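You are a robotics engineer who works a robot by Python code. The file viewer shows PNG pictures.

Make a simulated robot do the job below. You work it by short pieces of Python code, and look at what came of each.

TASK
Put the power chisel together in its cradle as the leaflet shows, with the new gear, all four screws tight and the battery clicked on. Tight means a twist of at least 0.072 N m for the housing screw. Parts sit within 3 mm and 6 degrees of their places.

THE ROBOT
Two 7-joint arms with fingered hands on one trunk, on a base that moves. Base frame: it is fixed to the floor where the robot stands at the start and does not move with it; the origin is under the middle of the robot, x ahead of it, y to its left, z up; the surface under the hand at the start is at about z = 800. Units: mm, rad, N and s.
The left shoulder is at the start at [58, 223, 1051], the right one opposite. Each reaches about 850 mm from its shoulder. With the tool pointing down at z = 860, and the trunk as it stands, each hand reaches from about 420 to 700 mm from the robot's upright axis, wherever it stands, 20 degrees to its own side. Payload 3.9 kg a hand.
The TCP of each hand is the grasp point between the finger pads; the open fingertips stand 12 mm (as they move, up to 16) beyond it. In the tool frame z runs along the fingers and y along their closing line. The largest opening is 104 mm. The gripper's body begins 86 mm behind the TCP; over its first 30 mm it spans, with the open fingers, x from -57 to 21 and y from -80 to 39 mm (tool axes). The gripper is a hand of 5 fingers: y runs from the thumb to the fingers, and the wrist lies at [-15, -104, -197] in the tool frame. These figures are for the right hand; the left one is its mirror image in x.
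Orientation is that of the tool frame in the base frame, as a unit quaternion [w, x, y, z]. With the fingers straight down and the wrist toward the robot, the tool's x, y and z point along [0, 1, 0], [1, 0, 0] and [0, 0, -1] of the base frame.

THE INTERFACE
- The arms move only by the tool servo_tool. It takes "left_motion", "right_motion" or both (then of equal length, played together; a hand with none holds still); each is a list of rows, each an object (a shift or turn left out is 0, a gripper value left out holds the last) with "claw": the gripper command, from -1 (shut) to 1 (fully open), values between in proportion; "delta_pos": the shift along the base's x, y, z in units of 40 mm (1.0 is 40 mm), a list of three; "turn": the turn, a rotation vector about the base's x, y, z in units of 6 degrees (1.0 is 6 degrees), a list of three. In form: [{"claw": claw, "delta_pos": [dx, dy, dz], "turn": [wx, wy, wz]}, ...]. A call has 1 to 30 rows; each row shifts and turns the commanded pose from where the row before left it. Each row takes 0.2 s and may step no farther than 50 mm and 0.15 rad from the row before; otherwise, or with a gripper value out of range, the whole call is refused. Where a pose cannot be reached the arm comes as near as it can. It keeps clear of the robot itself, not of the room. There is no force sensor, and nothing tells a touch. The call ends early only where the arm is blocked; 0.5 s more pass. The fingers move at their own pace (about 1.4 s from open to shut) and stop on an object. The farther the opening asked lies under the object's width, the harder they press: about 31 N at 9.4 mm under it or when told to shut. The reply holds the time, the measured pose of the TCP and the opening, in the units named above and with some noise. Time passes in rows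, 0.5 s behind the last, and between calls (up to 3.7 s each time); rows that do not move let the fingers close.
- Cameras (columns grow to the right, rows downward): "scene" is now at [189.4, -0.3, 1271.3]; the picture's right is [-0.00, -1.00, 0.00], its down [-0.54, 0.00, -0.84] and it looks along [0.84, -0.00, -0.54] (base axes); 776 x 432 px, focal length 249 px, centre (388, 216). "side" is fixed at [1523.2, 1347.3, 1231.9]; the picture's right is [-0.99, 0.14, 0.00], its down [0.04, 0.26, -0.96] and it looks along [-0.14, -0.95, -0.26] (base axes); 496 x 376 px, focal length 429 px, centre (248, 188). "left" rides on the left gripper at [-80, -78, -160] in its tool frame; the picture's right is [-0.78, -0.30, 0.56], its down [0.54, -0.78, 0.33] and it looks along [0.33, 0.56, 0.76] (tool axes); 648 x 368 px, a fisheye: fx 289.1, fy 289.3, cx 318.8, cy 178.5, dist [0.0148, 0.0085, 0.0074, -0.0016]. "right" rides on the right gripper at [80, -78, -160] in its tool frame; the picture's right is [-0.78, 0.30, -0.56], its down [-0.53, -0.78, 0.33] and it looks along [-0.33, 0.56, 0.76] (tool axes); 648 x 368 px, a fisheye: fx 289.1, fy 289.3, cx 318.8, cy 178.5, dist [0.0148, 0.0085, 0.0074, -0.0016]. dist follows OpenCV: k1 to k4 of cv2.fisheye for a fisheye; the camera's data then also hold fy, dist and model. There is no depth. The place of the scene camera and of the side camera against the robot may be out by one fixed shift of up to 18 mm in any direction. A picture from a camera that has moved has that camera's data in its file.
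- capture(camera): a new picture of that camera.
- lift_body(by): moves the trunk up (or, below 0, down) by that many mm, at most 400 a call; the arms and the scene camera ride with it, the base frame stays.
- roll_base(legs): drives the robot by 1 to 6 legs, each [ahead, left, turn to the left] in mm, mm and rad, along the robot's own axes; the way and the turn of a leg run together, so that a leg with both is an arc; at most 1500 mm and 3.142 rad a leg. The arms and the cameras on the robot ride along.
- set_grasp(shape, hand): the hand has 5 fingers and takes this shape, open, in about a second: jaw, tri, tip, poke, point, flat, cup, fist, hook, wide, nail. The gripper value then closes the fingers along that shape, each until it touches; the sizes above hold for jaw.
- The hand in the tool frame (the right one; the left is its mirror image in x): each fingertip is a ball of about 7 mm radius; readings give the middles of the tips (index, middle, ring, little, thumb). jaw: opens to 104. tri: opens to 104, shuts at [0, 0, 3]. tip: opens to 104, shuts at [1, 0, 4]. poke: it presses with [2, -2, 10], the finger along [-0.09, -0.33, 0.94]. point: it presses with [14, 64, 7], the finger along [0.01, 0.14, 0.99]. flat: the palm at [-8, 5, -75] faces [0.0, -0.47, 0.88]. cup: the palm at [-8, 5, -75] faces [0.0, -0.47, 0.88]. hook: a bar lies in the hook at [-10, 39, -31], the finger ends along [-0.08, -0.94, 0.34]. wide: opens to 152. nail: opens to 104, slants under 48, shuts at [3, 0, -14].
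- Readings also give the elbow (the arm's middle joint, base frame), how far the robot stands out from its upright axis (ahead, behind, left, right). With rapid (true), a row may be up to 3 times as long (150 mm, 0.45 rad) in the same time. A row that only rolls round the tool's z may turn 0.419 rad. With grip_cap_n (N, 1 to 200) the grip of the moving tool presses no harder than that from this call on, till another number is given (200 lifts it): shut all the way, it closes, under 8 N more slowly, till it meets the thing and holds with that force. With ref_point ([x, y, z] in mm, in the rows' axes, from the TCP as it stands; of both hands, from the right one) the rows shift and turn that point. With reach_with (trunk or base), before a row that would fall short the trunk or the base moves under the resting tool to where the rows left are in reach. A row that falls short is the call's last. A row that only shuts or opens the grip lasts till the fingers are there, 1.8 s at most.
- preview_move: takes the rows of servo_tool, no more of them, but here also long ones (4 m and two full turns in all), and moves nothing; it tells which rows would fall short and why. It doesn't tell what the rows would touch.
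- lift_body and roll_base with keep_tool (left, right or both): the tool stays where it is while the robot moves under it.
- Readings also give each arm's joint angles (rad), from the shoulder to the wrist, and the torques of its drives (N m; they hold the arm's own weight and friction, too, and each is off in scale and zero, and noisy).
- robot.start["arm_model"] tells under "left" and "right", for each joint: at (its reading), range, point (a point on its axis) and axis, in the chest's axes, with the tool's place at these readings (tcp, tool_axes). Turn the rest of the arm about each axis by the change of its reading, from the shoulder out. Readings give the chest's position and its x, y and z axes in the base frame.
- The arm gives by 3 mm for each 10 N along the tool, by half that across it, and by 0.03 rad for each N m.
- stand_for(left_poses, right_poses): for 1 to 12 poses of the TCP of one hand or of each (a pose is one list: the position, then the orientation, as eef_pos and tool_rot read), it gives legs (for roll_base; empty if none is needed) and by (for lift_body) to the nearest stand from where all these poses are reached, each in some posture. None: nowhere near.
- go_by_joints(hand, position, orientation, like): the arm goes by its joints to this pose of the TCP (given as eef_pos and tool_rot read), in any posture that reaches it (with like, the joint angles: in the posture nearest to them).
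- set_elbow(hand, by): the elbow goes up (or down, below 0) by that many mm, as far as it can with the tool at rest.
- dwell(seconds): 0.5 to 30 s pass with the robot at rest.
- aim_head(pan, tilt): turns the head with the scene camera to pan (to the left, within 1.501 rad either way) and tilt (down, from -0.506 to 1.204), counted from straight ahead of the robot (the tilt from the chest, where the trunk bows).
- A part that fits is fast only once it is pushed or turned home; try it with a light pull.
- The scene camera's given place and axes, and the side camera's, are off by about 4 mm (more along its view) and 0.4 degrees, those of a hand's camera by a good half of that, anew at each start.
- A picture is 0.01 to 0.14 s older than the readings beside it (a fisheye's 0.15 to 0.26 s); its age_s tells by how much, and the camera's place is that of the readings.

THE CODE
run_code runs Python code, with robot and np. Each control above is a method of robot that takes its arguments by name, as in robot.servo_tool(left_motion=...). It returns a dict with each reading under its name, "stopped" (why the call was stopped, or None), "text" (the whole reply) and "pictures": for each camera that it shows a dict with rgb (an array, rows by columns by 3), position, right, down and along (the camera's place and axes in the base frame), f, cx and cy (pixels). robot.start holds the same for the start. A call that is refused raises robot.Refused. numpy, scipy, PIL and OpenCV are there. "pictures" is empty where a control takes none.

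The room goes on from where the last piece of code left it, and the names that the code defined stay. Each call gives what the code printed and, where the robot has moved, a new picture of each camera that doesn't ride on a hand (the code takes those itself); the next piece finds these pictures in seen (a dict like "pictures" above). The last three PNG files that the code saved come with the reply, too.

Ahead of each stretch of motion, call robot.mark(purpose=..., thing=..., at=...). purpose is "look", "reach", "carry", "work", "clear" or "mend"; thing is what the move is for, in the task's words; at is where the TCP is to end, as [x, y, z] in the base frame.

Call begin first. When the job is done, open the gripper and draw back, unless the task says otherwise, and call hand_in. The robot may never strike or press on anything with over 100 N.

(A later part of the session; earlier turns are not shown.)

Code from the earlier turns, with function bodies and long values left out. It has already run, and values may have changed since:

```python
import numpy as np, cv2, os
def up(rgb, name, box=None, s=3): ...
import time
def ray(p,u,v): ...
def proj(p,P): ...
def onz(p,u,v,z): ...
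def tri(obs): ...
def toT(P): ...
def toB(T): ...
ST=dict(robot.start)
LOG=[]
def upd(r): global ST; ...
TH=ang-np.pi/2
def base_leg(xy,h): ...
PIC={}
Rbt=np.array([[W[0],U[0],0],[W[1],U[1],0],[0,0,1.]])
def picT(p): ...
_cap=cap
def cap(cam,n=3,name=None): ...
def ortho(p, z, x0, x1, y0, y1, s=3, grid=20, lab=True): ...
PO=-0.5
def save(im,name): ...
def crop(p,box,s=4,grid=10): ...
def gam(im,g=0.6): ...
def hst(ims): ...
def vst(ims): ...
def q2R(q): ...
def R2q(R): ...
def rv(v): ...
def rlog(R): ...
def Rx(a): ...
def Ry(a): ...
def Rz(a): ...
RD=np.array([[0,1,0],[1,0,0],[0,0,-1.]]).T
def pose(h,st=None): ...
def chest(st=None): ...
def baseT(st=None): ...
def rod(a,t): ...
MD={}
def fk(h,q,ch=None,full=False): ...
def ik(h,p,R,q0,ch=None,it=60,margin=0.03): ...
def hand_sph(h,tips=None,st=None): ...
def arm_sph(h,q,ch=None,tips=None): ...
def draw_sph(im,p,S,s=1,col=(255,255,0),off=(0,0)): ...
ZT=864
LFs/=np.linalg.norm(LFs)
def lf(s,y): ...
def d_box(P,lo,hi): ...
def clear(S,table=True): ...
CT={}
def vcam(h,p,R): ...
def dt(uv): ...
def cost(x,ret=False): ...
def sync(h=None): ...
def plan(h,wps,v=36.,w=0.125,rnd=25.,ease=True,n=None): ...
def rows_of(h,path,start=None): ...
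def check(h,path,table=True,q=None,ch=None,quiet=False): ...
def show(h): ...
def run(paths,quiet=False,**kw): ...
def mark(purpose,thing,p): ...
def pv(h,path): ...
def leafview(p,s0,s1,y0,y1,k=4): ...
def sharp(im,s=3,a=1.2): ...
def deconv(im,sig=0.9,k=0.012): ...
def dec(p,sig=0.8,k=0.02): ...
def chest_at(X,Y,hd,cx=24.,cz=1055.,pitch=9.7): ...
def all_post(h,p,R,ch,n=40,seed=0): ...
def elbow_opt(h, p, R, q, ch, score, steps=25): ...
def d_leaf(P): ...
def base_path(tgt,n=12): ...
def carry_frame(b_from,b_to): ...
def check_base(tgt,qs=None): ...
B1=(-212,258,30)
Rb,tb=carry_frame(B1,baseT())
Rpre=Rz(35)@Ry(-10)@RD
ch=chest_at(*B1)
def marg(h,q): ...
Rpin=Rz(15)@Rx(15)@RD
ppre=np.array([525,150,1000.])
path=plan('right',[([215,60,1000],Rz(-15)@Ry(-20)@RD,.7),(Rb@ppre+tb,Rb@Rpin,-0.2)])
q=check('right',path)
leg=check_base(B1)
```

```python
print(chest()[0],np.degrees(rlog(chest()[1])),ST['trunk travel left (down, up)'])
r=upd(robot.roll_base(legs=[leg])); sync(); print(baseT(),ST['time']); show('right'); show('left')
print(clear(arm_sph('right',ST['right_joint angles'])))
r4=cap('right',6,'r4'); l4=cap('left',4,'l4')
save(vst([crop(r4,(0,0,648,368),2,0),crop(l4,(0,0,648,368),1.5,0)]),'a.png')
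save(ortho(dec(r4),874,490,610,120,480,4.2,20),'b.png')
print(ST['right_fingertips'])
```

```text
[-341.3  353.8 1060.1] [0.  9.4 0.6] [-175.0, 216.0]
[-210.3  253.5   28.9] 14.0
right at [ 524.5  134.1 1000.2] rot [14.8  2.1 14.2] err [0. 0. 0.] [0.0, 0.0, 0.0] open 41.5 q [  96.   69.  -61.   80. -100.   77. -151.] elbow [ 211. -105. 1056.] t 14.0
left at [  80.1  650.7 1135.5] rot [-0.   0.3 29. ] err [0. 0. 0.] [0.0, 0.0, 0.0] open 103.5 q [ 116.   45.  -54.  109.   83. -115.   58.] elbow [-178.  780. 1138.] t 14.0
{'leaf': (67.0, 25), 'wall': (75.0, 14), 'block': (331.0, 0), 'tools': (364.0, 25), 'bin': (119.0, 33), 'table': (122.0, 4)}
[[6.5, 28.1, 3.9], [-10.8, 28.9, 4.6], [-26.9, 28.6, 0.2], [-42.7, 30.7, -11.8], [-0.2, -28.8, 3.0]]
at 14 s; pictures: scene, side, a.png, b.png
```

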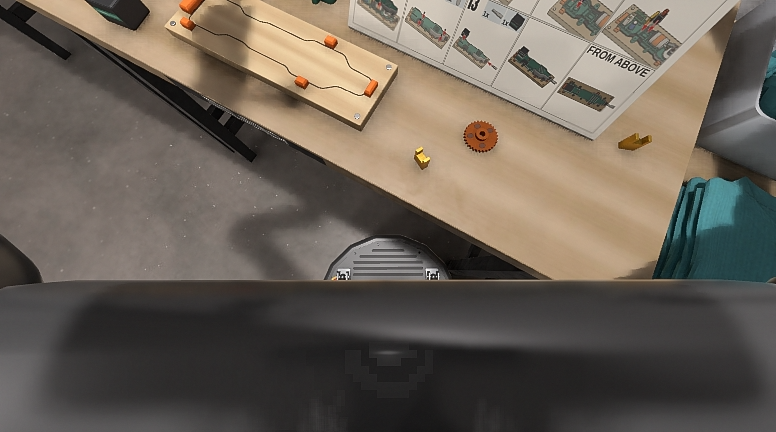

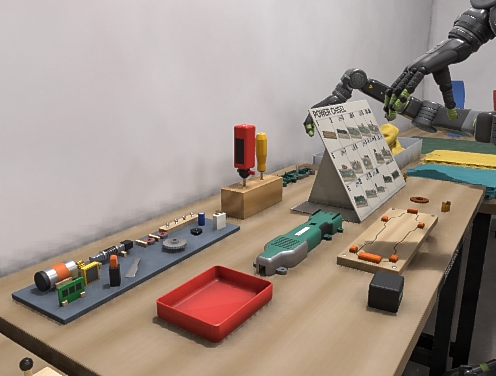

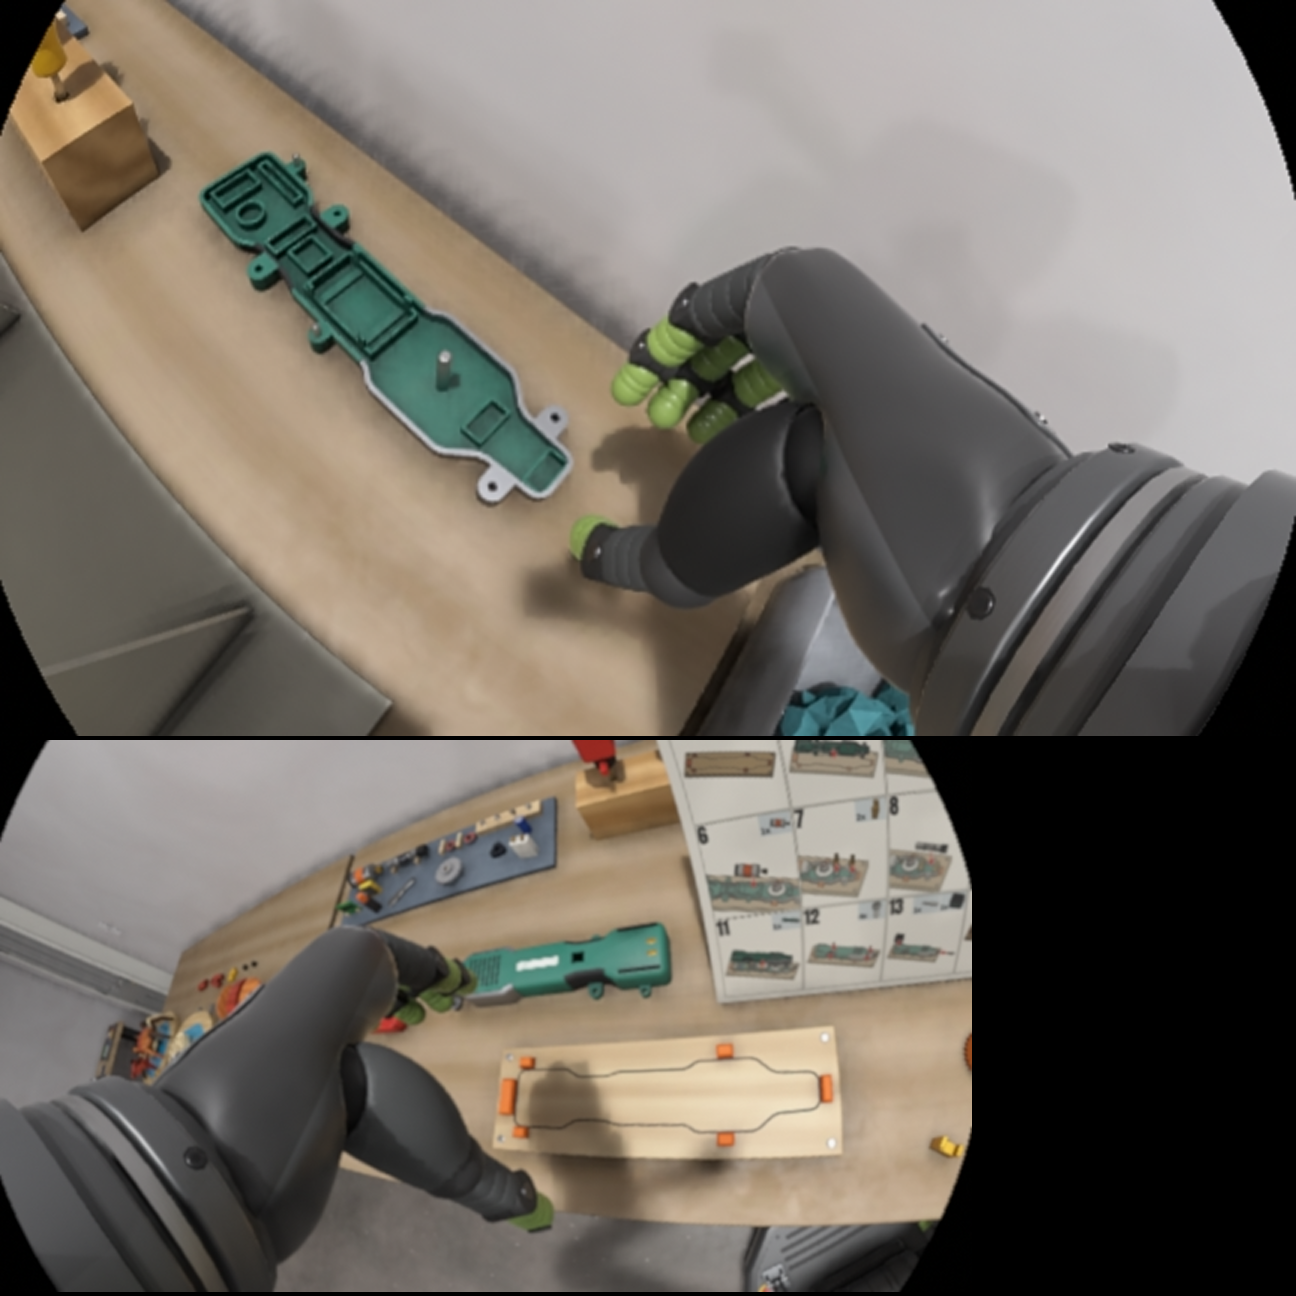

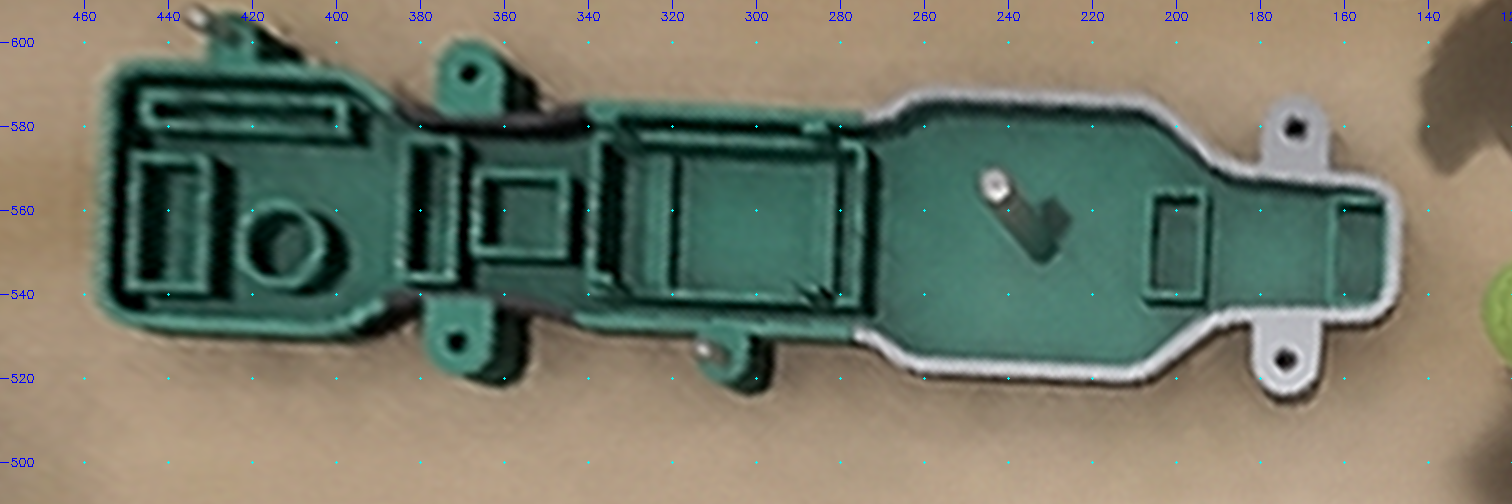

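```python
s4=cap('scene',4,'s4')
for k in PIC: PIC[k]['cam']={'s':'scene','l':'left','r':'right','d':'side'}[k[0]]
RAW={k:{a:np.array(p[a]) for a in('position','right','down','along')} for k,p in PIC.items()}
CAL={c:np.zeros(9) for c in('left','right','scene','side')}   # shift in camera axes, turn in camera axes (mrad), shift in table axes
DEL={}
def corr(raw,cal,dl=None):
    M=np.stack([raw['right'],raw['down'],raw['along']],1)
    pos=raw['position']+M@cal[:3]+cal[6:9]; M2=M@rv(cal[3:6]/1000)
    if dl is not None: pos=pos+dl[:3]; M2=rv(dl[3:]/1000)@M2
    return dict(position=pos,right=M2[:,0],down=M2[:,1],along=M2[:,2])
def recal():
    for k,p in PIC.items():
        if k in RAW: p.update(corr(RAW[k],CAL[p['cam']],DEL.get(k)))
NP=[0]
def cap(cam,n=4,name=None):
    p=picT(_cap(cam,n)); p['cam']=cam; del p['stack']
    raw={a:np.array(p[a]) for a in('position','right','down','along')}; p['raw']=raw
    p.update(corr(raw,CAL[cam]))
    if name: PIC[name]=p; RAW[name]=raw; DEL.pop(name,None)
    return p
def patch(p,c,e1,e2,r,k=2.):
    a=(np.arange(int(2*r*k)+1)-int(2*r*k)/2)/k; A,B=np.meshgrid(a,a); P=c+A[...,None]*e1+B[...,None]*e2
    uv=proj(p,P).astype(np.float32); H_,W_=p['rgb'].shape[:2]
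    ok=(uv[...,0].min()>2)&(uv[...,0].max()<W_-2)&(uv[...,1].min()>2)&(uv[...,1].max()<H_-2)&((c-p['position'])@p['along']>0)
    if p.get('model')=='fisheye': ok&=np.hypot(uv[...,0]-319,uv[...,1]-178).max()<325
    g=cv2.cvtColor(p['rgb'],cv2.COLOR_RGB2GRAY).astype(np.float32)
    return cv2.remap(g,uv[...,0]+PO,uv[...,1]+PO,cv2.INTER_CUBIC),ok
def mmpp(p,c,e1,e2):
    J=np.stack([proj(p,c+e1)-proj(p,c),proj(p,c+e2)-proj(p,c)],1); return 1/np.linalg.svd(J)[1][-1]
def match(pr,pt,c,e1,e2,r=14,srch=10,k=2.,c2=None):
    c2=c if c2 is None else c2
    a,ok=patch(pr,c,e1,e2,r,k); b,ok2=patch(pt,c2,e1,e2,r+srch,k); _,ok3=patch(pt,c2,e1,e2,r,.3)
    if not(ok and ok3): return None
    s=max(mmpp(pr,c,e1,e2),mmpp(pt,c2,e1,e2))
    if s>r/4.5: return None
    f=lambda g:cv2.GaussianBlur(g,(0,0),.6*s*k)-cv2.GaussianBlur(g,(0,0),5*s*k)
    bb=f(b); aa=f(patch(pr,c,e1,e2,r+srch,k)[0]); m=int(srch*k); aa=aa[m:m+a.shape[0],m:m+a.shape[1]]
    res=cv2.matchTemplate(bb,aa,cv2.TM_CCOEFF_NORMED); j,i=np.unravel_index(res.argmax(),res.shape)
    if not(0<i<res.shape[1]-1 and 0<j<res.shape[0]-1): return None
    Hh=np.array([[res[j,i+1]+res[j,i-1]-2*res[j,i],(res[j+1,i+1]+res[j-1,i-1]-res[j+1,i-1]-res[j-1,i+1])/4],[0,res[j+1,i]+res[j-1,i]-2*res[j,i]]]); Hh[1,0]=Hh[0,1]
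    d=-np.linalg.solve(Hh,[(res[j,i+1]-res[j,i-1])/2,(res[j+1,i]-res[j-1,i])/2])
    return c2+e1*(i+d[0]-m)/k+e2*(j+d[1]-m)/k,res[j,i]
EX,EY,EZ=np.eye(3)
FEAT={}  # name: (point, e1, e2, radius, ref picture)
def addfeat(name,c,e1,e2,r,refs):
    refs=[k for k in refs if patch(PIC[k],c,e1,e2,r+3,.3)[1]]
    if refs: FEAT[name]=dict(P=np.array(c,float),e1=e1,e2=e2,r=r,ref=refs[0],uv=proj(PIC[refs[0]],c))
for i in range(5):
    for j in range(3):
        addfeat(f'lfn{i}{j}',lf(262-87*j,548-80*i),EY,LFs,17,['s1'])
        addfeat(f'lfp{i}{j}',lf(215-87*j-(0,5,-10)[j],515-80*i),EY,LFs,24,['s1'])
for n,y in(('t1',520),('t2',460),('t3',390)): addfeat(n,lf(285,y),EY,LFs,17,['s1'])
for n,(x,y) in dict(a=(164,461),b=(71,461),c=(164,797),d=(71,797)).items(): addfeat('crs'+n,np.array([x,y,880.]),EY,EX,11,['l4'])
for n,(x,y) in dict(a=(142,520),b=(94,520),c=(145,727),d=(90,727)).items(): addfeat('cro'+n,np.array([x,y,880.]),EY,EX,16,['l4'])
addfeat('og',np.array([135,292,869.]),EY,EX,28,['r1'])
OBS={}
def observe(pics,feats=None,srch=12,thr=.75):
    for n in feats or FEAT:
        f=FEAT[n]; pr=PIC[f['ref']]; nn=np.cross(f['e1'],f['e2']); d=ray(pr,*f['uv'])
        c=pr['position']+d*((f['P']-pr['position'])@nn)/(d@nn); OBS[(f['ref'],n)]=f['uv']
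        for k in pics:
            if k==f['ref']: continue
            OBS.pop((k,n),None)
            m=match(pr,PIC[k],c,f['e1'],f['e2'],f['r'],srch)
            if m and m[1]>thr: OBS[(k,n)]=proj(PIC[k],m[0])
MAN={}
def ba(sig_t=.4,sig_r=.7,verbose=True,extra=None):
    from scipy.sparse import lil_matrix
    ob={**OBS,**MAN}; cnt={}
    for (k,n) in ob: cnt[n]=cnt.get(n,0)+1
    names=[n for n in cnt if cnt[n]>=2]; pics=sorted({k for k,n in ob if cnt[n]>=2}); cams=list(CAL)
    byp={k:[n for n in names if (k,n) in ob] for k in pics}; ni={n:i for i,n in enumerate(names)}
    idx={k:np.array([ni[n] for n in byp[k]]) for k in pics}; uvs={k:np.array([ob[(k,n)] for n in byp[k]]) for k in pics}
    x0=np.r_[np.concatenate([CAL[c] for c in cams]),np.concatenate([DEL.get(k,np.zeros(6)) for k in pics]),np.concatenate([FEAT[n]['P'] for n in names])]
    a,b=36,36+6*len(pics)
    pri={'left':[2.5]*3+[5]*3+[.01]*3,'right':[2.5]*3+[5]*3+[.01]*3,'scene':[4,4,8]+[8]*3+[8]*3,'side':[4,4,8]+[8]*3+[8]*3}
    def f(x):
        Ps=x[b:].reshape(-1,3); out=[]
        for i,k in enumerate(pics):
            p=dict(PIC[k]); ci=cams.index(p['cam']); p.update(corr(RAW[k],x[9*ci:9*ci+9],x[a+6*i:a+6*i+6]))
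            out.append(((proj(p,Ps[idx[k]])-uvs[k])/.25).ravel())
        out.append(x[:36]/np.concatenate([pri[c] for c in cams])); out.append(x[a:b]/np.tile([sig_t]*3+[sig_r]*3,len(pics)))
        return np.concatenate(out)
    nres=len(f(x0)); Sp=lil_matrix((nres,len(x0)),dtype=int); r0=0
    for i,k in enumerate(pics):
        ci=cams.index(PIC[k]['cam'])
        for j in idx[k]:
            Sp[r0:r0+2,9*ci:9*ci+9]=1; Sp[r0:r0+2,a+6*i:a+6*i+6]=1; Sp[r0:r0+2,b+3*j:b+3*j+3]=1; r0+=2
    for j in range(b): Sp[r0+j,j]=1
    from scipy.optimize._numdiff import approx_derivative,group_columns
    Sp=Sp.tocsr(); grp=group_columns(Sp); x=x0.copy()
    for it in range(12):
        r=f(x); J=approx_derivative(f,x,method='2-point',abs_step=1e-3,sparsity=(Sp,grp)).toarray()
        w=np.ones(nres); e=np.hypot(r[:r0:2],r[1:r0:2]); w[:r0]=np.repeat(1/(1+(e/(2.5 if it>2 else 10))**2),2)
        Hh=J.T@(J*w[:,None])+1e-6*np.eye(len(x)); x=x-np.linalg.solve(Hh,J.T@(w*r))
    sd=np.sqrt(np.diag(np.linalg.inv(Hh))); r=f(x)
    for i,c in enumerate(cams):
        CAL[c]=x[9*i:9*i+9]
        if verbose: print(c,CAL[c],'sd',sd[9*i:9*i+6])
    r0=0
    for i,k in enumerate(pics):
        DEL[k]=x[a+6*i:a+6*i+6]; n=2*len(idx[k])
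        if verbose>1: print('  ',k,len(idx[k]),'med',round(.25*np.median(np.hypot(r[r0:r0+n:2],r[r0+1:r0+n:2])),2),DEL[k])
        r0+=n
    for n in names: FEAT[n]['P']=x[b+3*ni[n]:b+3*ni[n]+3]; FEAT[n]['sd']=sd[b+3*ni[n]:b+3*ni[n]+3]
    recal()
allp=list(PIC)
t=time.time()
observe(allp,srch=16); ba(verbose=0); observe(allp,srch=6); ba(verbose=2); print(time.time()-t)
for n in FEAT:
    if n[:2] in('cr','og','t1','t3') or n in('lfp02','lfp42'): print(n,FEAT[n]['P'],FEAT[n].get('sd'))
```

```text
left [ 1.3  2.1  2.4 -2.4  1.  -2.4 -0.   0.  -0. ] sd [1.3 1.  1.  1.5 1.3 1.2]
right [-1.1  3.   0.1  1.1 -1.7  2.6  0.  -0.   0. ] sd [1.  1.2 1.1 2.  2.2 1.5]
scene [ -0.2  -1.1   2.7  -0.9   3.1  -1.6  -1.9   2.9 -12.6] sd [1.5 0.7 0.9 1.8 1.2 0.9]
side [0. 0. 0. 0. 0. 0. 0. 0. 0.] sd [4. 4. 8. 8. 8. 8.]
   l0 18 med 0.1 [ 0.   0.   0.   0.1  0.  -0.2]
   l1 28 med 0.07 [-0.3  0.1  0.4 -0.   0.2 -0. ]
   l4 18 med 0.08 [ 0.2  0.1 -0.5  0.  -0.1  0.3]
   r1 25 med 0.07 [-0.3 -0.   0.3  0.1  0.1 -0. ]
   r2 6 med 0.04 [ 0.3 -0.1 -0.2 -0.  -0.1 -0. ]
   s0 7 med 0.04 [-0.1  0.1  0.1  0.2 -0.   0.2]
   s1 38 med 0.05 [-0.  -0.1 -0.1  0.1  0.2 -0.2]
   s2 38 med 0.05 [ 0.  -0.1 -0.1  0.1  0.2 -0.3]
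   s3 4 med 0.1 [ 0.  -0.   0.1 -0.  -0.2  0.1]
   s4 10 med 0.08 [ 0.   0.1 -0.  -0.  -0.   0.4]
8.52643370628357
lfp02 [229.3 513.5 902.4] [1.  1.  1.5]
lfp42 [230.6 198.1 901.4] [0.8 1.  1.3]
t1 [ 345.1  519.6 1101.7] [1.8 1.  1.5]
t3 [ 335.1  390.5 1105.1] [113.1   7.1  34. ]
crsa [158.7 464.2 893.1] [1.1 1.1 2.4]
crsb [ 70.4 460.5 874.1] [0.9 1.  1.5]
crsc [164. 797. 880.] None
crsd [ 68.9 795.7 877.3] [1.1 1.4 1.7]
croa [140.9 519.9 877.1] [0.9 1.  1.5]
crob [ 92.9 519.9 877.3] [0.9 1.  1.5]
croc [146.2 732.2 864.1] [1.9 3.1 6.6]
crod [ 88.5 726.  877.1] [1.1 1.3 1.6]
og [132.9 293.6 860.9] [0.9 1.  1.4]
at 14 s; pictures: none, as the robot has not moved
```

```python
print('post top',tri([(PIC['r4'],445/2,356/2),(PIC['s0'],399.7,161.5)]),'foot',tri([(PIC['r4'],442/2,386/2),(PIC['r0'],285.5,15.5)]))
print('hole',tri([(PIC['r4'],492/2,486/2),(PIC['r0'],285.3,28)]))
p1=np.array([548,215,942.])
path=plan('right',[(p1,Rpin,-0.35)],v=28); check('right',path)
mark('reach','lower housing',p1)
r=run({'right':path})
print(clear(arm_sph('right',ST['right_joint angles'])))
r5=cap('right',6,'r5')
save(crop(r5,(40,20,380,320),4,20),'a.png')
```

```text
post top (array([553.4, 233.7, 899.6]), [array([1.3, 0.1]), array([-0.3,  0. ])]) foot (array([552.4, 234.8, 861.9]), [array([ 0., -0.]), array([-0., -0.])])
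hole (array([521.9, 174.5, 871.7]), [array([-0.3,  0.1]), array([0.1, 0. ])])
right 6 rows; ik err 0.0 q [  92.   59.  -64.   76. -106.   69. -146.] {'leaf': (33.0, 28, 5), 'wall': (49.0, 14, 5)}
right at [548.1 216.2 941.4] rot [14.9  2.1 14.9] err [ 0.1  1.2 -0.6] [-0.01, 0.11, -0.03] open 35.3 q [  92.   59.  -64.   76. -106.   69. -146.] elbow [ 243.  -62. 1038.] t 15.5
{'leaf': (33.0, 28), 'wall': (52.0, 14), 'block': (245.0, 0), 'tools': (272.0, 25), 'bin': (93.0, 33), 'table': (64.0, 8)}
at 16 s; pictures: scene, side, a.png
```

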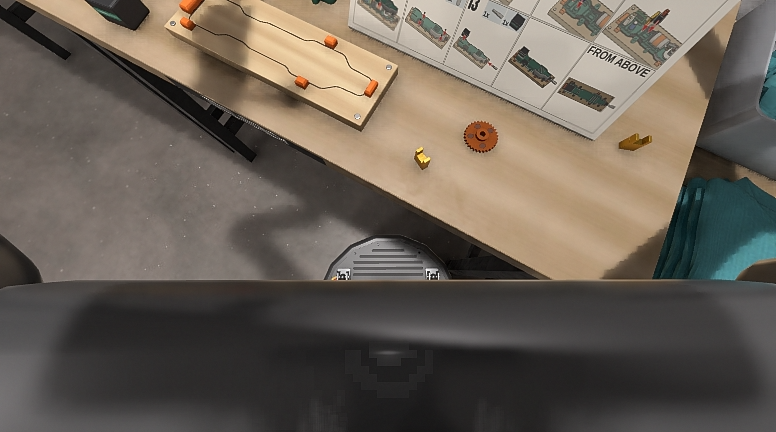

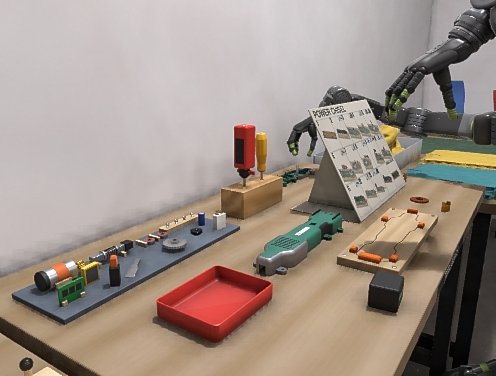

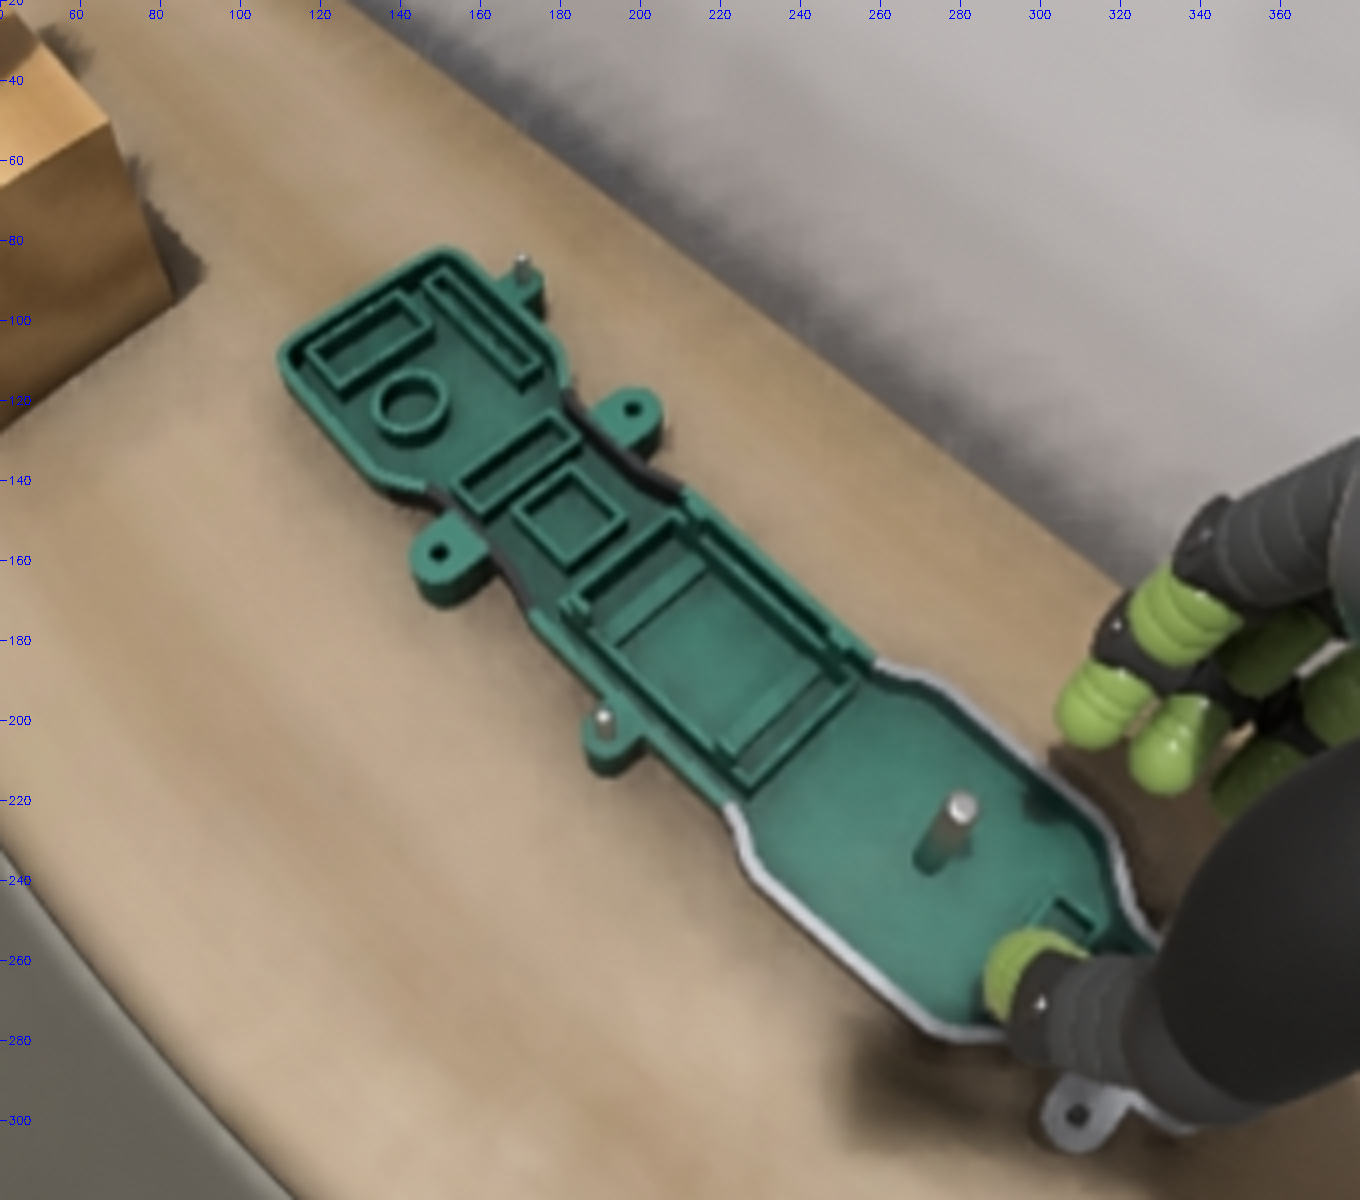

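```python
def stereo(ref,u,v,z,others,r=6,srch=7,k=3.,it=3):
    pr=PIC[ref]; P=onz(pr,u,v,z)
    for _ in range(it):
        ob=[(pr,u,v)]; sc=[]; used=[ref]
        for o in others:
            m=match(pr,PIC[o],P,EY,EX,r,srch,k)
            if m and m[1]>.6: ob.append((PIC[o],*proj(PIC[o],m[0]))); sc.append(round(float(m[1]),2)); used.append(o)
        if len(ob)<2: return None
        X,res=tri(ob); P=onz(pr,u,v,X[2])
    return X,sc,max(np.abs(res).max(),0),{k:np.array(o[1:]) for k,o in zip(used,ob)}
c5=lambda x,y:(40+x/4,20+y/4)
HP={}
for n,(x,y,z) in dict(post=(962,805,900),h1=(1077,1114,872),h2=(438,552,872),h3=(633,409,872),cap=(410,403,868),sw=(570,516,868),term=(368,340,868),pcb=(480,325,868),fil=(518,461,868),mot=(745,790,868),foot=(928,860,861),blk=(175,302,858),blk2=(110,122,920),dw=(604,716,880),dw2=(522,262,880),rim=(735,808,872),rim2=(878,665,872)).items():
    s=stereo('r5',*c5(x,y),z,['r4'],r={'cap':10,'sw':12,'term':12,'pcb':12,'fil':12,'blk':10,'blk2':10}.get(n,6))
    if s: HP[n]=s[0]; print(n,s[:3])
```

```text
post (array([558.4, 238.3, 888.9]), [0.97], np.float64(1.3))
h1 (array([527.7, 175.4, 857.7]), [0.94], np.float64(1.2))
cap (array([548.1, 406.6, 879.9]), [0.96], np.float64(1.1))
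sw (array([559.6, 358.3, 868. ]), [0.96], np.float64(1.1))
term (array([549. , 423.6, 889.4]), [0.97], np.float64(1.1))
pcb (array([574.7, 409.1, 886.2]), [0.95], np.float64(0.7))
fil (array([559.4, 377.4, 872.7]), [0.95], np.float64(1.1))
rim (array([534.3, 279.4, 859.8]), [0.96], np.float64(1.3))
at 16 s; pictures: none, as the robot has not moved
```

```python
ps=[robot.capture(camera='right')['pictures']['right'] for i in range(5)]
for p in ps: print(toT(p['position']).round(2).tolist(),(Rbt.T@p['along']).round(4).tolist(),p['age_s'])
print(RAW['r5']['position'],RAW['r5']['along'].round(4).tolist())
for k in('r1','r2','r3','r4','r5'):
    p,R=pose('right',PIC[k]['st']); c=RAW[k]; print(k,R.T@(c['position']-p),np.degrees(rlog(CT['right'][1].T@R.T@np.stack([c['right'],c['down'],c['along']],1))).round(2).tolist())
save(vst([ortho(dec(PIC[k]),872,500,610,140,470,4.2,20) for k in('r4','r5')]),'a.png')
```

```text
[465.06, 229.91, 1116.5] [0.5682, 0.0233, -0.8226] 0.236
[465.06, 229.91, 1116.5] [0.5682, 0.0233, -0.8226] 0.236
[465.06, 229.91, 1116.5] [0.5682, 0.0233, -0.8226] 0.236
[465.06, 229.91, 1116.5] [0.5682, 0.0233, -0.8226] 0.236
[465.06, 229.91, 1116.5] [0.5682, 0.0233, -0.8226] 0.236
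[ 465.1  229.9 1116.5] [0.5682, 0.0232, -0.8225]
r1 [  80.   -75.  -158.8] [0.0, -0.0, 0.0]
r2 [  78.   -78.4 -161.2] [0.06, 0.07, 0.06]
r3 [  80.6  -77.1 -160.7] [0.11, 0.08, 0.19]
r4 [  79.9  -78.2 -159.7] [0.22, -0.09, 0.16]
r5 [  78.8  -77.  -160. ] [0.22, -0.01, 0.1]
at 16 s; pictures: a.png
```

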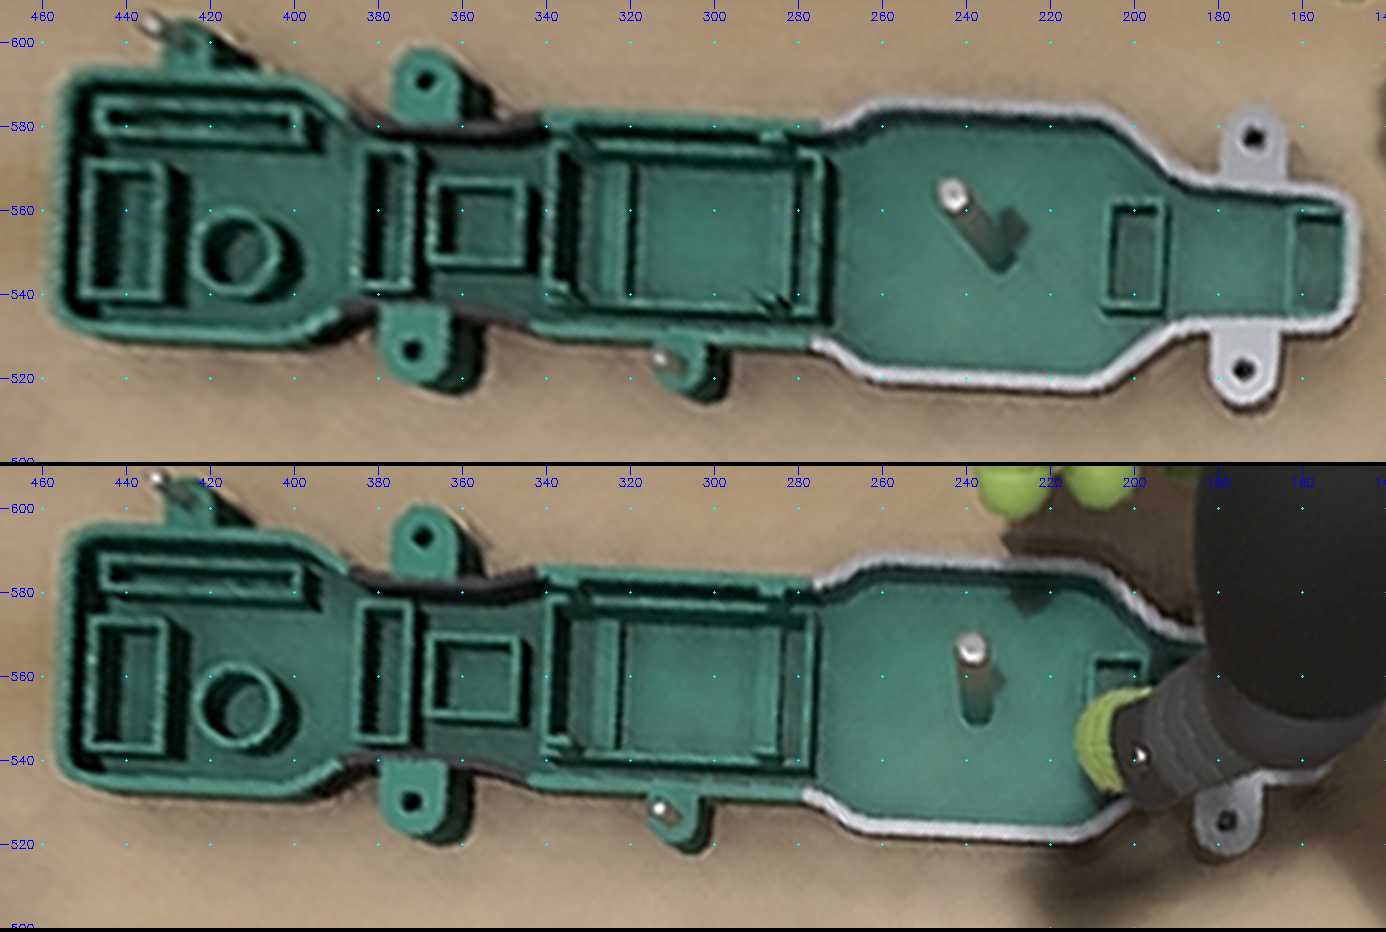

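```python
for st in [robot.start]+LOG:
    if 'left_eef_pos' not in st: continue
    ch=chest(st); b=baseT(st); row=f"t={st['time']:5} base {b} chest {Rz(-b[2])@(ch[0]-[b[0],b[1],0])} {np.degrees(rlog(Rz(-b[2])@ch[1])).round(2).tolist()}"
    for h in('left','right'):
        p,R=pose(h,st); pf,Rf=fk(h,st[h+'_joint angles'],ch)
        row+=f"\n     {h} in base {Rz(-b[2])@(p-[b[0],b[1],0])} read-fk {ch[1].T@(p-pf)} {np.degrees(rlog(R@Rf.T)).round(2).tolist()}"
    print(row)
for k in('l1','l4'):
    p,R=pose('left',PIC[k]['st']); c=RAW[k]; print(k,R.T@(c['position']-p))
l5=cap('left',2,'l5'); p,R=pose('left'); print(R.T@(RAW['l5']['position']-p), RAW['l5']['position'],RAW['l4']['position'])
for h in('left','right'):
    p,R=pose(h,robot.start); print(R.T@(RAW[h[0]+'0']['position']-p))
```

```text
t=  0.0 base [-331.5 -497.9   42. ] chest [  19.7   -0.6 1057. ] [-0.01, 9.71, 0.06]
     left in base [ 445.4  206.1 1134.9] read-fk [ 3.2  0.6 -1.2] [-0.14, -0.07, 0.09]
     right in base [ 554.  -196.7 1119.8] read-fk [ 2.9  1.5 -1.7] [-0.19, 0.14, 0.01]
t=  4.8 base [-362.5  353.5    0.8] chest [  23.3    0.9 1057.6] [0.04, 9.69, -0.22]
     left in base [ 450.6  206.2 1135.9] read-fk [ 3.9  1.3 -0.9] [-0.01, 0.01, -0.07]
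     right in base [ 555.8 -199.  1120.8] read-fk [ 1.9  0.8 -1.4] [-0.1, -0.01, 0.16]
t=  7.3 base [-362.5  353.5    0.8] chest [  24.8    1.9 1053.6] [0.02, 9.95, -0.22]
     left in base [ 450.4  206.4 1133.9] read-fk [ 3.5 -0.2 -2.8] [0.08, 0.13, -0.2]
     right in base [ 612.7 -240.7  980.7] read-fk [ 4.3  0.1 -1.8] [0.01, 0.23, -0.03]
t=  8.8 base [-362.5  353.5    0.8] chest [  24.8    1.9 1053.6] [0.02, 9.95, -0.22]
     left in base [ 450.4  206.4 1133.9] read-fk [ 3.5 -0.2 -2.8] [0.08, 0.13, -0.2]
     right in base [ 612.8 -240.8  980.8] read-fk [ 4.4  0.  -1.6] [0.01, 0.23, -0.03]
t= 11.6 base [-362.5  353.5    0.8] chest [  21.3    0.  1060.1] [0.07, 9.43, -0.21]
     left in base [ 450.2  204.5 1135.6] read-fk [ 4.1  0.4 -1.6] [0.0, 0.16, -0.09]
     right in base [ 584.8 -462.3  999.5] read-fk [ 3.5  0.1 -1.6] [-0.07, 0.19, -0.03]
t= 14.0 base [-210.3  253.5   28.9] chest [  19.7   -0.7 1060. ] [0.04, 9.42, 0.24]
     left in base [ 446.1  207.7 1135.5] read-fk [ 3.2  0.9 -1.8] [-0.15, 0.28, 0.01]
     right in base [ 585.9 -459.3 1000.2] read-fk [ 2.8 -0.5 -0.8] [-0.13, 0.03, -0.02]
t= 15.5 base [-210.3  253.5   28.9] chest [  21.4   -0.5 1060.2] [0.02, 9.46, 0.23]
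     left in base [ 446.2  208.  1135.4] read-fk [ 1.7  0.9 -2. ] [-0.02, 0.2, -0.02]
     right in base [ 646.2 -398.8  941.4] read-fk [ 1.7  0.4 -1.7] [-0.18, 0.06, 0.08]
l1 [ -81.8  -79.2 -159.9]
l4 [ -81.6  -78.1 -161.7]
[ -81.3  -77.8 -162. ] [  52.1  542.1 1297.4] [  52.1  541.7 1297.5]
[ -81.2  -78.3 -161.4]
[  77.9  -78.4 -159.8]
at 16 s; pictures: none, as the robot has not moved
```

```python
ZT=859
pp=np.array([554.5,236.5,888.5])-Rpin@[-2.2,0,4]
path=plan('right',[(pp+[0,0,26],Rpin,-0.45),(pp,Rpin,-0.5,12)],v=24); check('right',path)
mark('reach','lower housing',pp)
r=run({'right':path})
r=run({'right':[(pp,Rpin,-1)]},grip_cap_n=10)
print(ST['right_fingertips'],clear(arm_sph('right',ST['right_joint angles'])))
r6=cap('right',4,'r6')
save(crop(r6,(60,20,400,320),3,20),'a.png')
```

```text
right 6 rows; ik err 0.0 q [  87.   56.  -65.   75. -108.   63. -144.] {'leaf': (32.0, 28, 0), 'wall': (45.0, 14, 2), 'table': (19.0, 8, 5)}
right at [555.4 239.3 893.4] rot [15.   2.  14.9] err [1.2 1.7 0.5] [0.1, 0.08, -0.03] open 26.6 q [  87.   56.  -65.   75. -109.   63. -144.] elbow [ 250.  -50. 1022.] t 17.0
right at [555.3 239.2 893.5] rot [15.   2.  14.9] err [1.1 1.7 0.6] [0.1, 0.08, -0.03] open 0.0 q [  87.   56.  -65.   75. -109.   63. -143.] elbow [ 250.  -50. 1022.] t 18.5
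[[6.4, 1.9, 3.3], [-11.1, 6.7, 3.8], [-26.8, 1.4, 0.5], [-42.9, 3.2, -13.1], [0.5, -8.8, 3.2]] {'leaf': (41.0, 28), 'wall': (52.0, 11), 'block': (227.0, 1), 'tools': (248.0, 25), 'bin': (75.0, 33), 'table': (20.0, 8)}
at 19 s; pictures: scene, side, a.png
```

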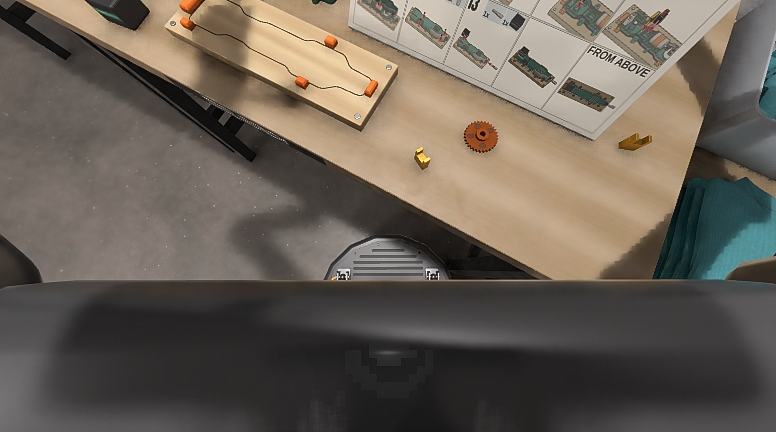

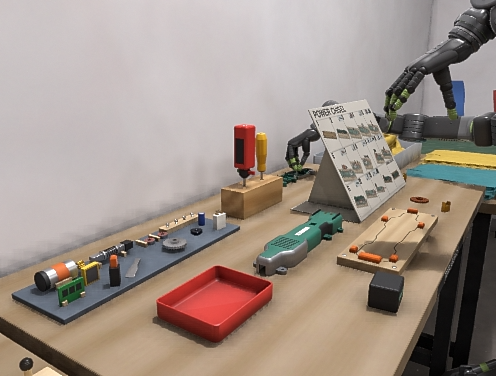

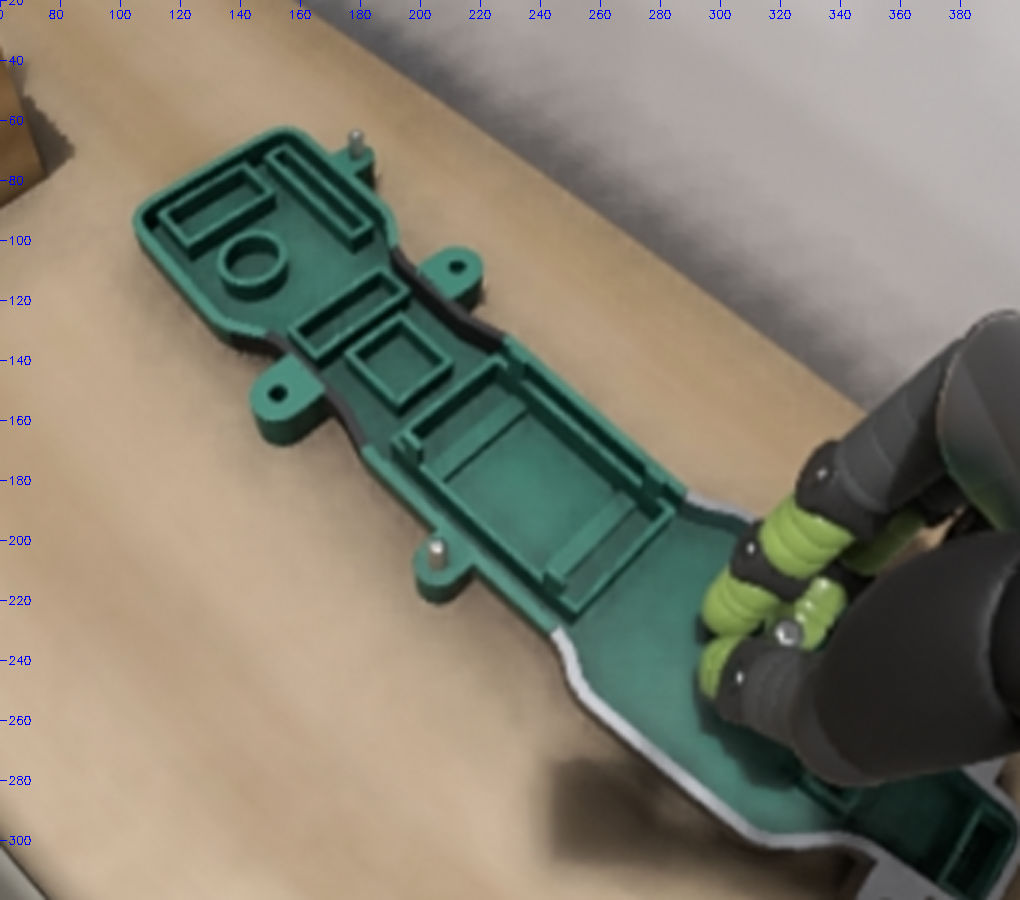

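```python
P=onz(r6,322.7,230.7,898); p,R=pose('right'); print(P,R.T@(P-p))
p2=pp+[0,-138,0]
path=plan('right',[(p2,Rpin,-1)],v=20); check('right',path)
mark('carry','lower housing',p2)
r=run({'right':path})
r7=cap('right',4,'r7')
save(vst([crop(r7,(60,20,480,368),2.5,20),ortho(dec(r7),871,500,610,0,330,4.2,20)]),'a.png')
print(ST['right_fingertips'])
```

```text
[553. 235. 898.] [-2.2 -3.4 -5.3]
right 9 rows; ik err 0.0 q [  83.   71.  -62.   74.  -96.   61. -161.] {'leaf': (44.0, 28, 0), 'wall': (52.0, 11, 0), 'table': (19.0, 8, 0)}
right at [555.  101.2 892.4] rot [15.2  1.8 14.8] err [ 0.8  1.7 -0.5] [0.29, -0.08, -0.16] open 0.0 q [  82.   71.  -61.   74.  -96.   61. -160.] elbow [ 201. -123. 1027.] t 20.7
[[6.4, 1.9, 3.3], [-11.1, 6.7, 3.8], [-26.8, -0.9, 0.8], [-42.7, 2.1, -11.6], [0.5, -8.8, 3.2]]
at 21 s; pictures: scene, side, a.png
```

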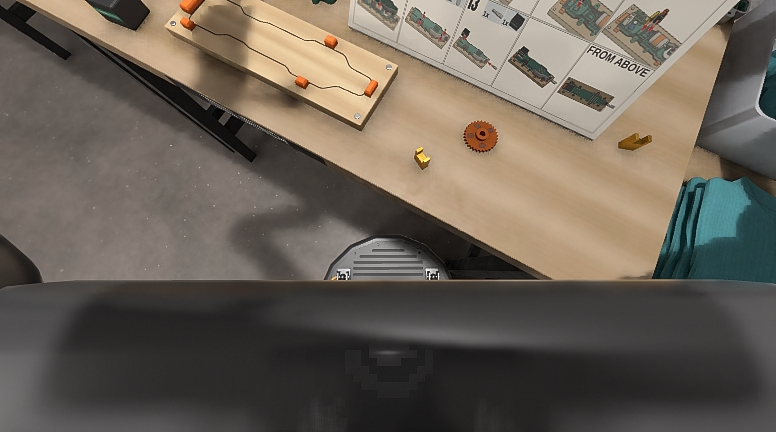

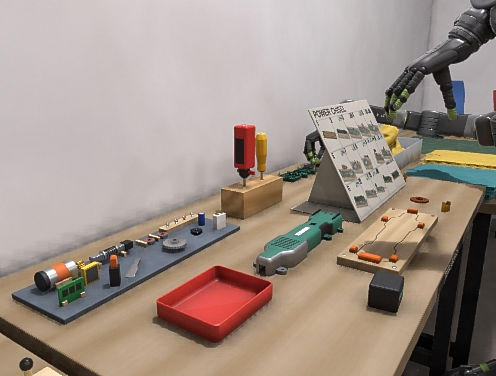

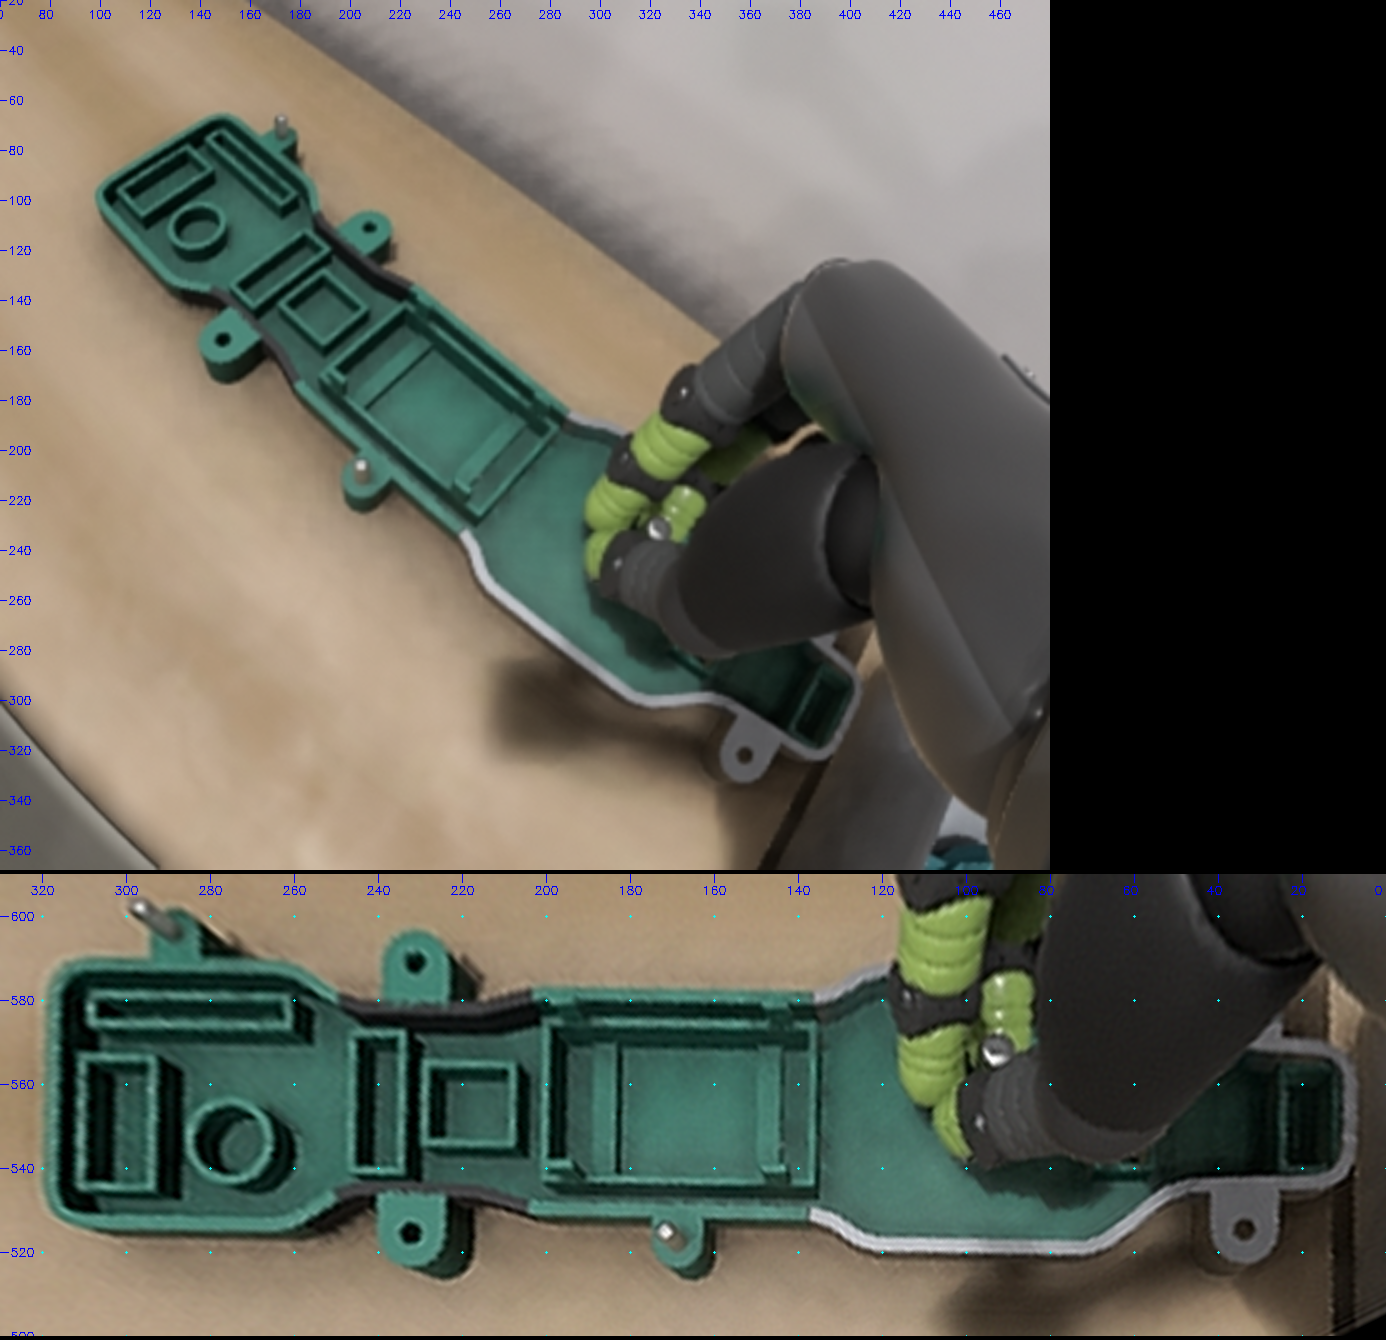

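```python
r=robot.capture(camera='right'); print(r['text'],r['pictures']['right']['age_s'])
r7b=cap('right',4,'r7b'); print(r7b['position'],r7['position'])
for P in([522,232,871],[589,231,871],[526,34,871],[546,275,868]):
    m=match(r7,r7b,np.array(P,float),EY,EX,10,6,3.); print(m[0]-P,m[1])
m=match(r7,r7b,np.array([600,180,859.]),EY,EX,25,10,2.); print(m)
print(np.abs(r7['rgb'].astype(int)-r7b['rgb']).mean())
```

```text
taken 0.234
[ 468.3  114.3 1066.3] [ 468.3  114.3 1066.3]
[0. 0. 0.] 0.9999229
[ 0. -0.  0.] 0.99990386
[ 0. -0.  0.] 0.99982053
[-0.  0.  0.] 0.9999468
(array([600., 180., 859.]), np.float32(0.99976236))
4.214710256754339
at 21 s; pictures: none, as the robot has not moved
```

```python
mark('clear','lower housing',p2)
r=run({'right':[(p2,Rpin,-0.55)]})
r8=cap('right',4,'r8'); print(r8['position'],r7['position'])
for P in([522,232,871],[589,231,871],[526,34,871],[546,275,868]):
    m=match(r7,r8,np.array(P,float),EY,EX,10,6,3.); print(m[0]-P,m[1])
print(match(r7,r8,np.array([420,8,859.]),EY,EX,15,10,2.),match(r7,r8,np.array([640,200,859.]),EY,EX,15,10,2.))
save(ortho(dec(r8),871,500,610,0,330,4.2,20),'a.png')
```

```text
right at [555.  100.8 891.1] rot [15.2  1.9 14.8] err [ 0.8  1.3 -1.8] [0.32, 0.03, -0.15] open 21.8 q [  82.   71.  -61.   74.  -96.   61. -160.] elbow [ 201. -123. 1027.] t 22.3
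[ 469.5  113.  1066.3] [ 468.3  114.3 1066.3]
[ 0.5 -0.8  0. ] 0.9927643
[ 0.7 -0.8  0. ] 0.9944094
[ 0.6 -1.4  0. ] 0.9940279
[ 0.6 -0.5  0. ] 0.99319273
None (array([640.9, 198.4, 859. ]), np.float32(0.98528075))
at 22 s; pictures: scene, side, a.png
```

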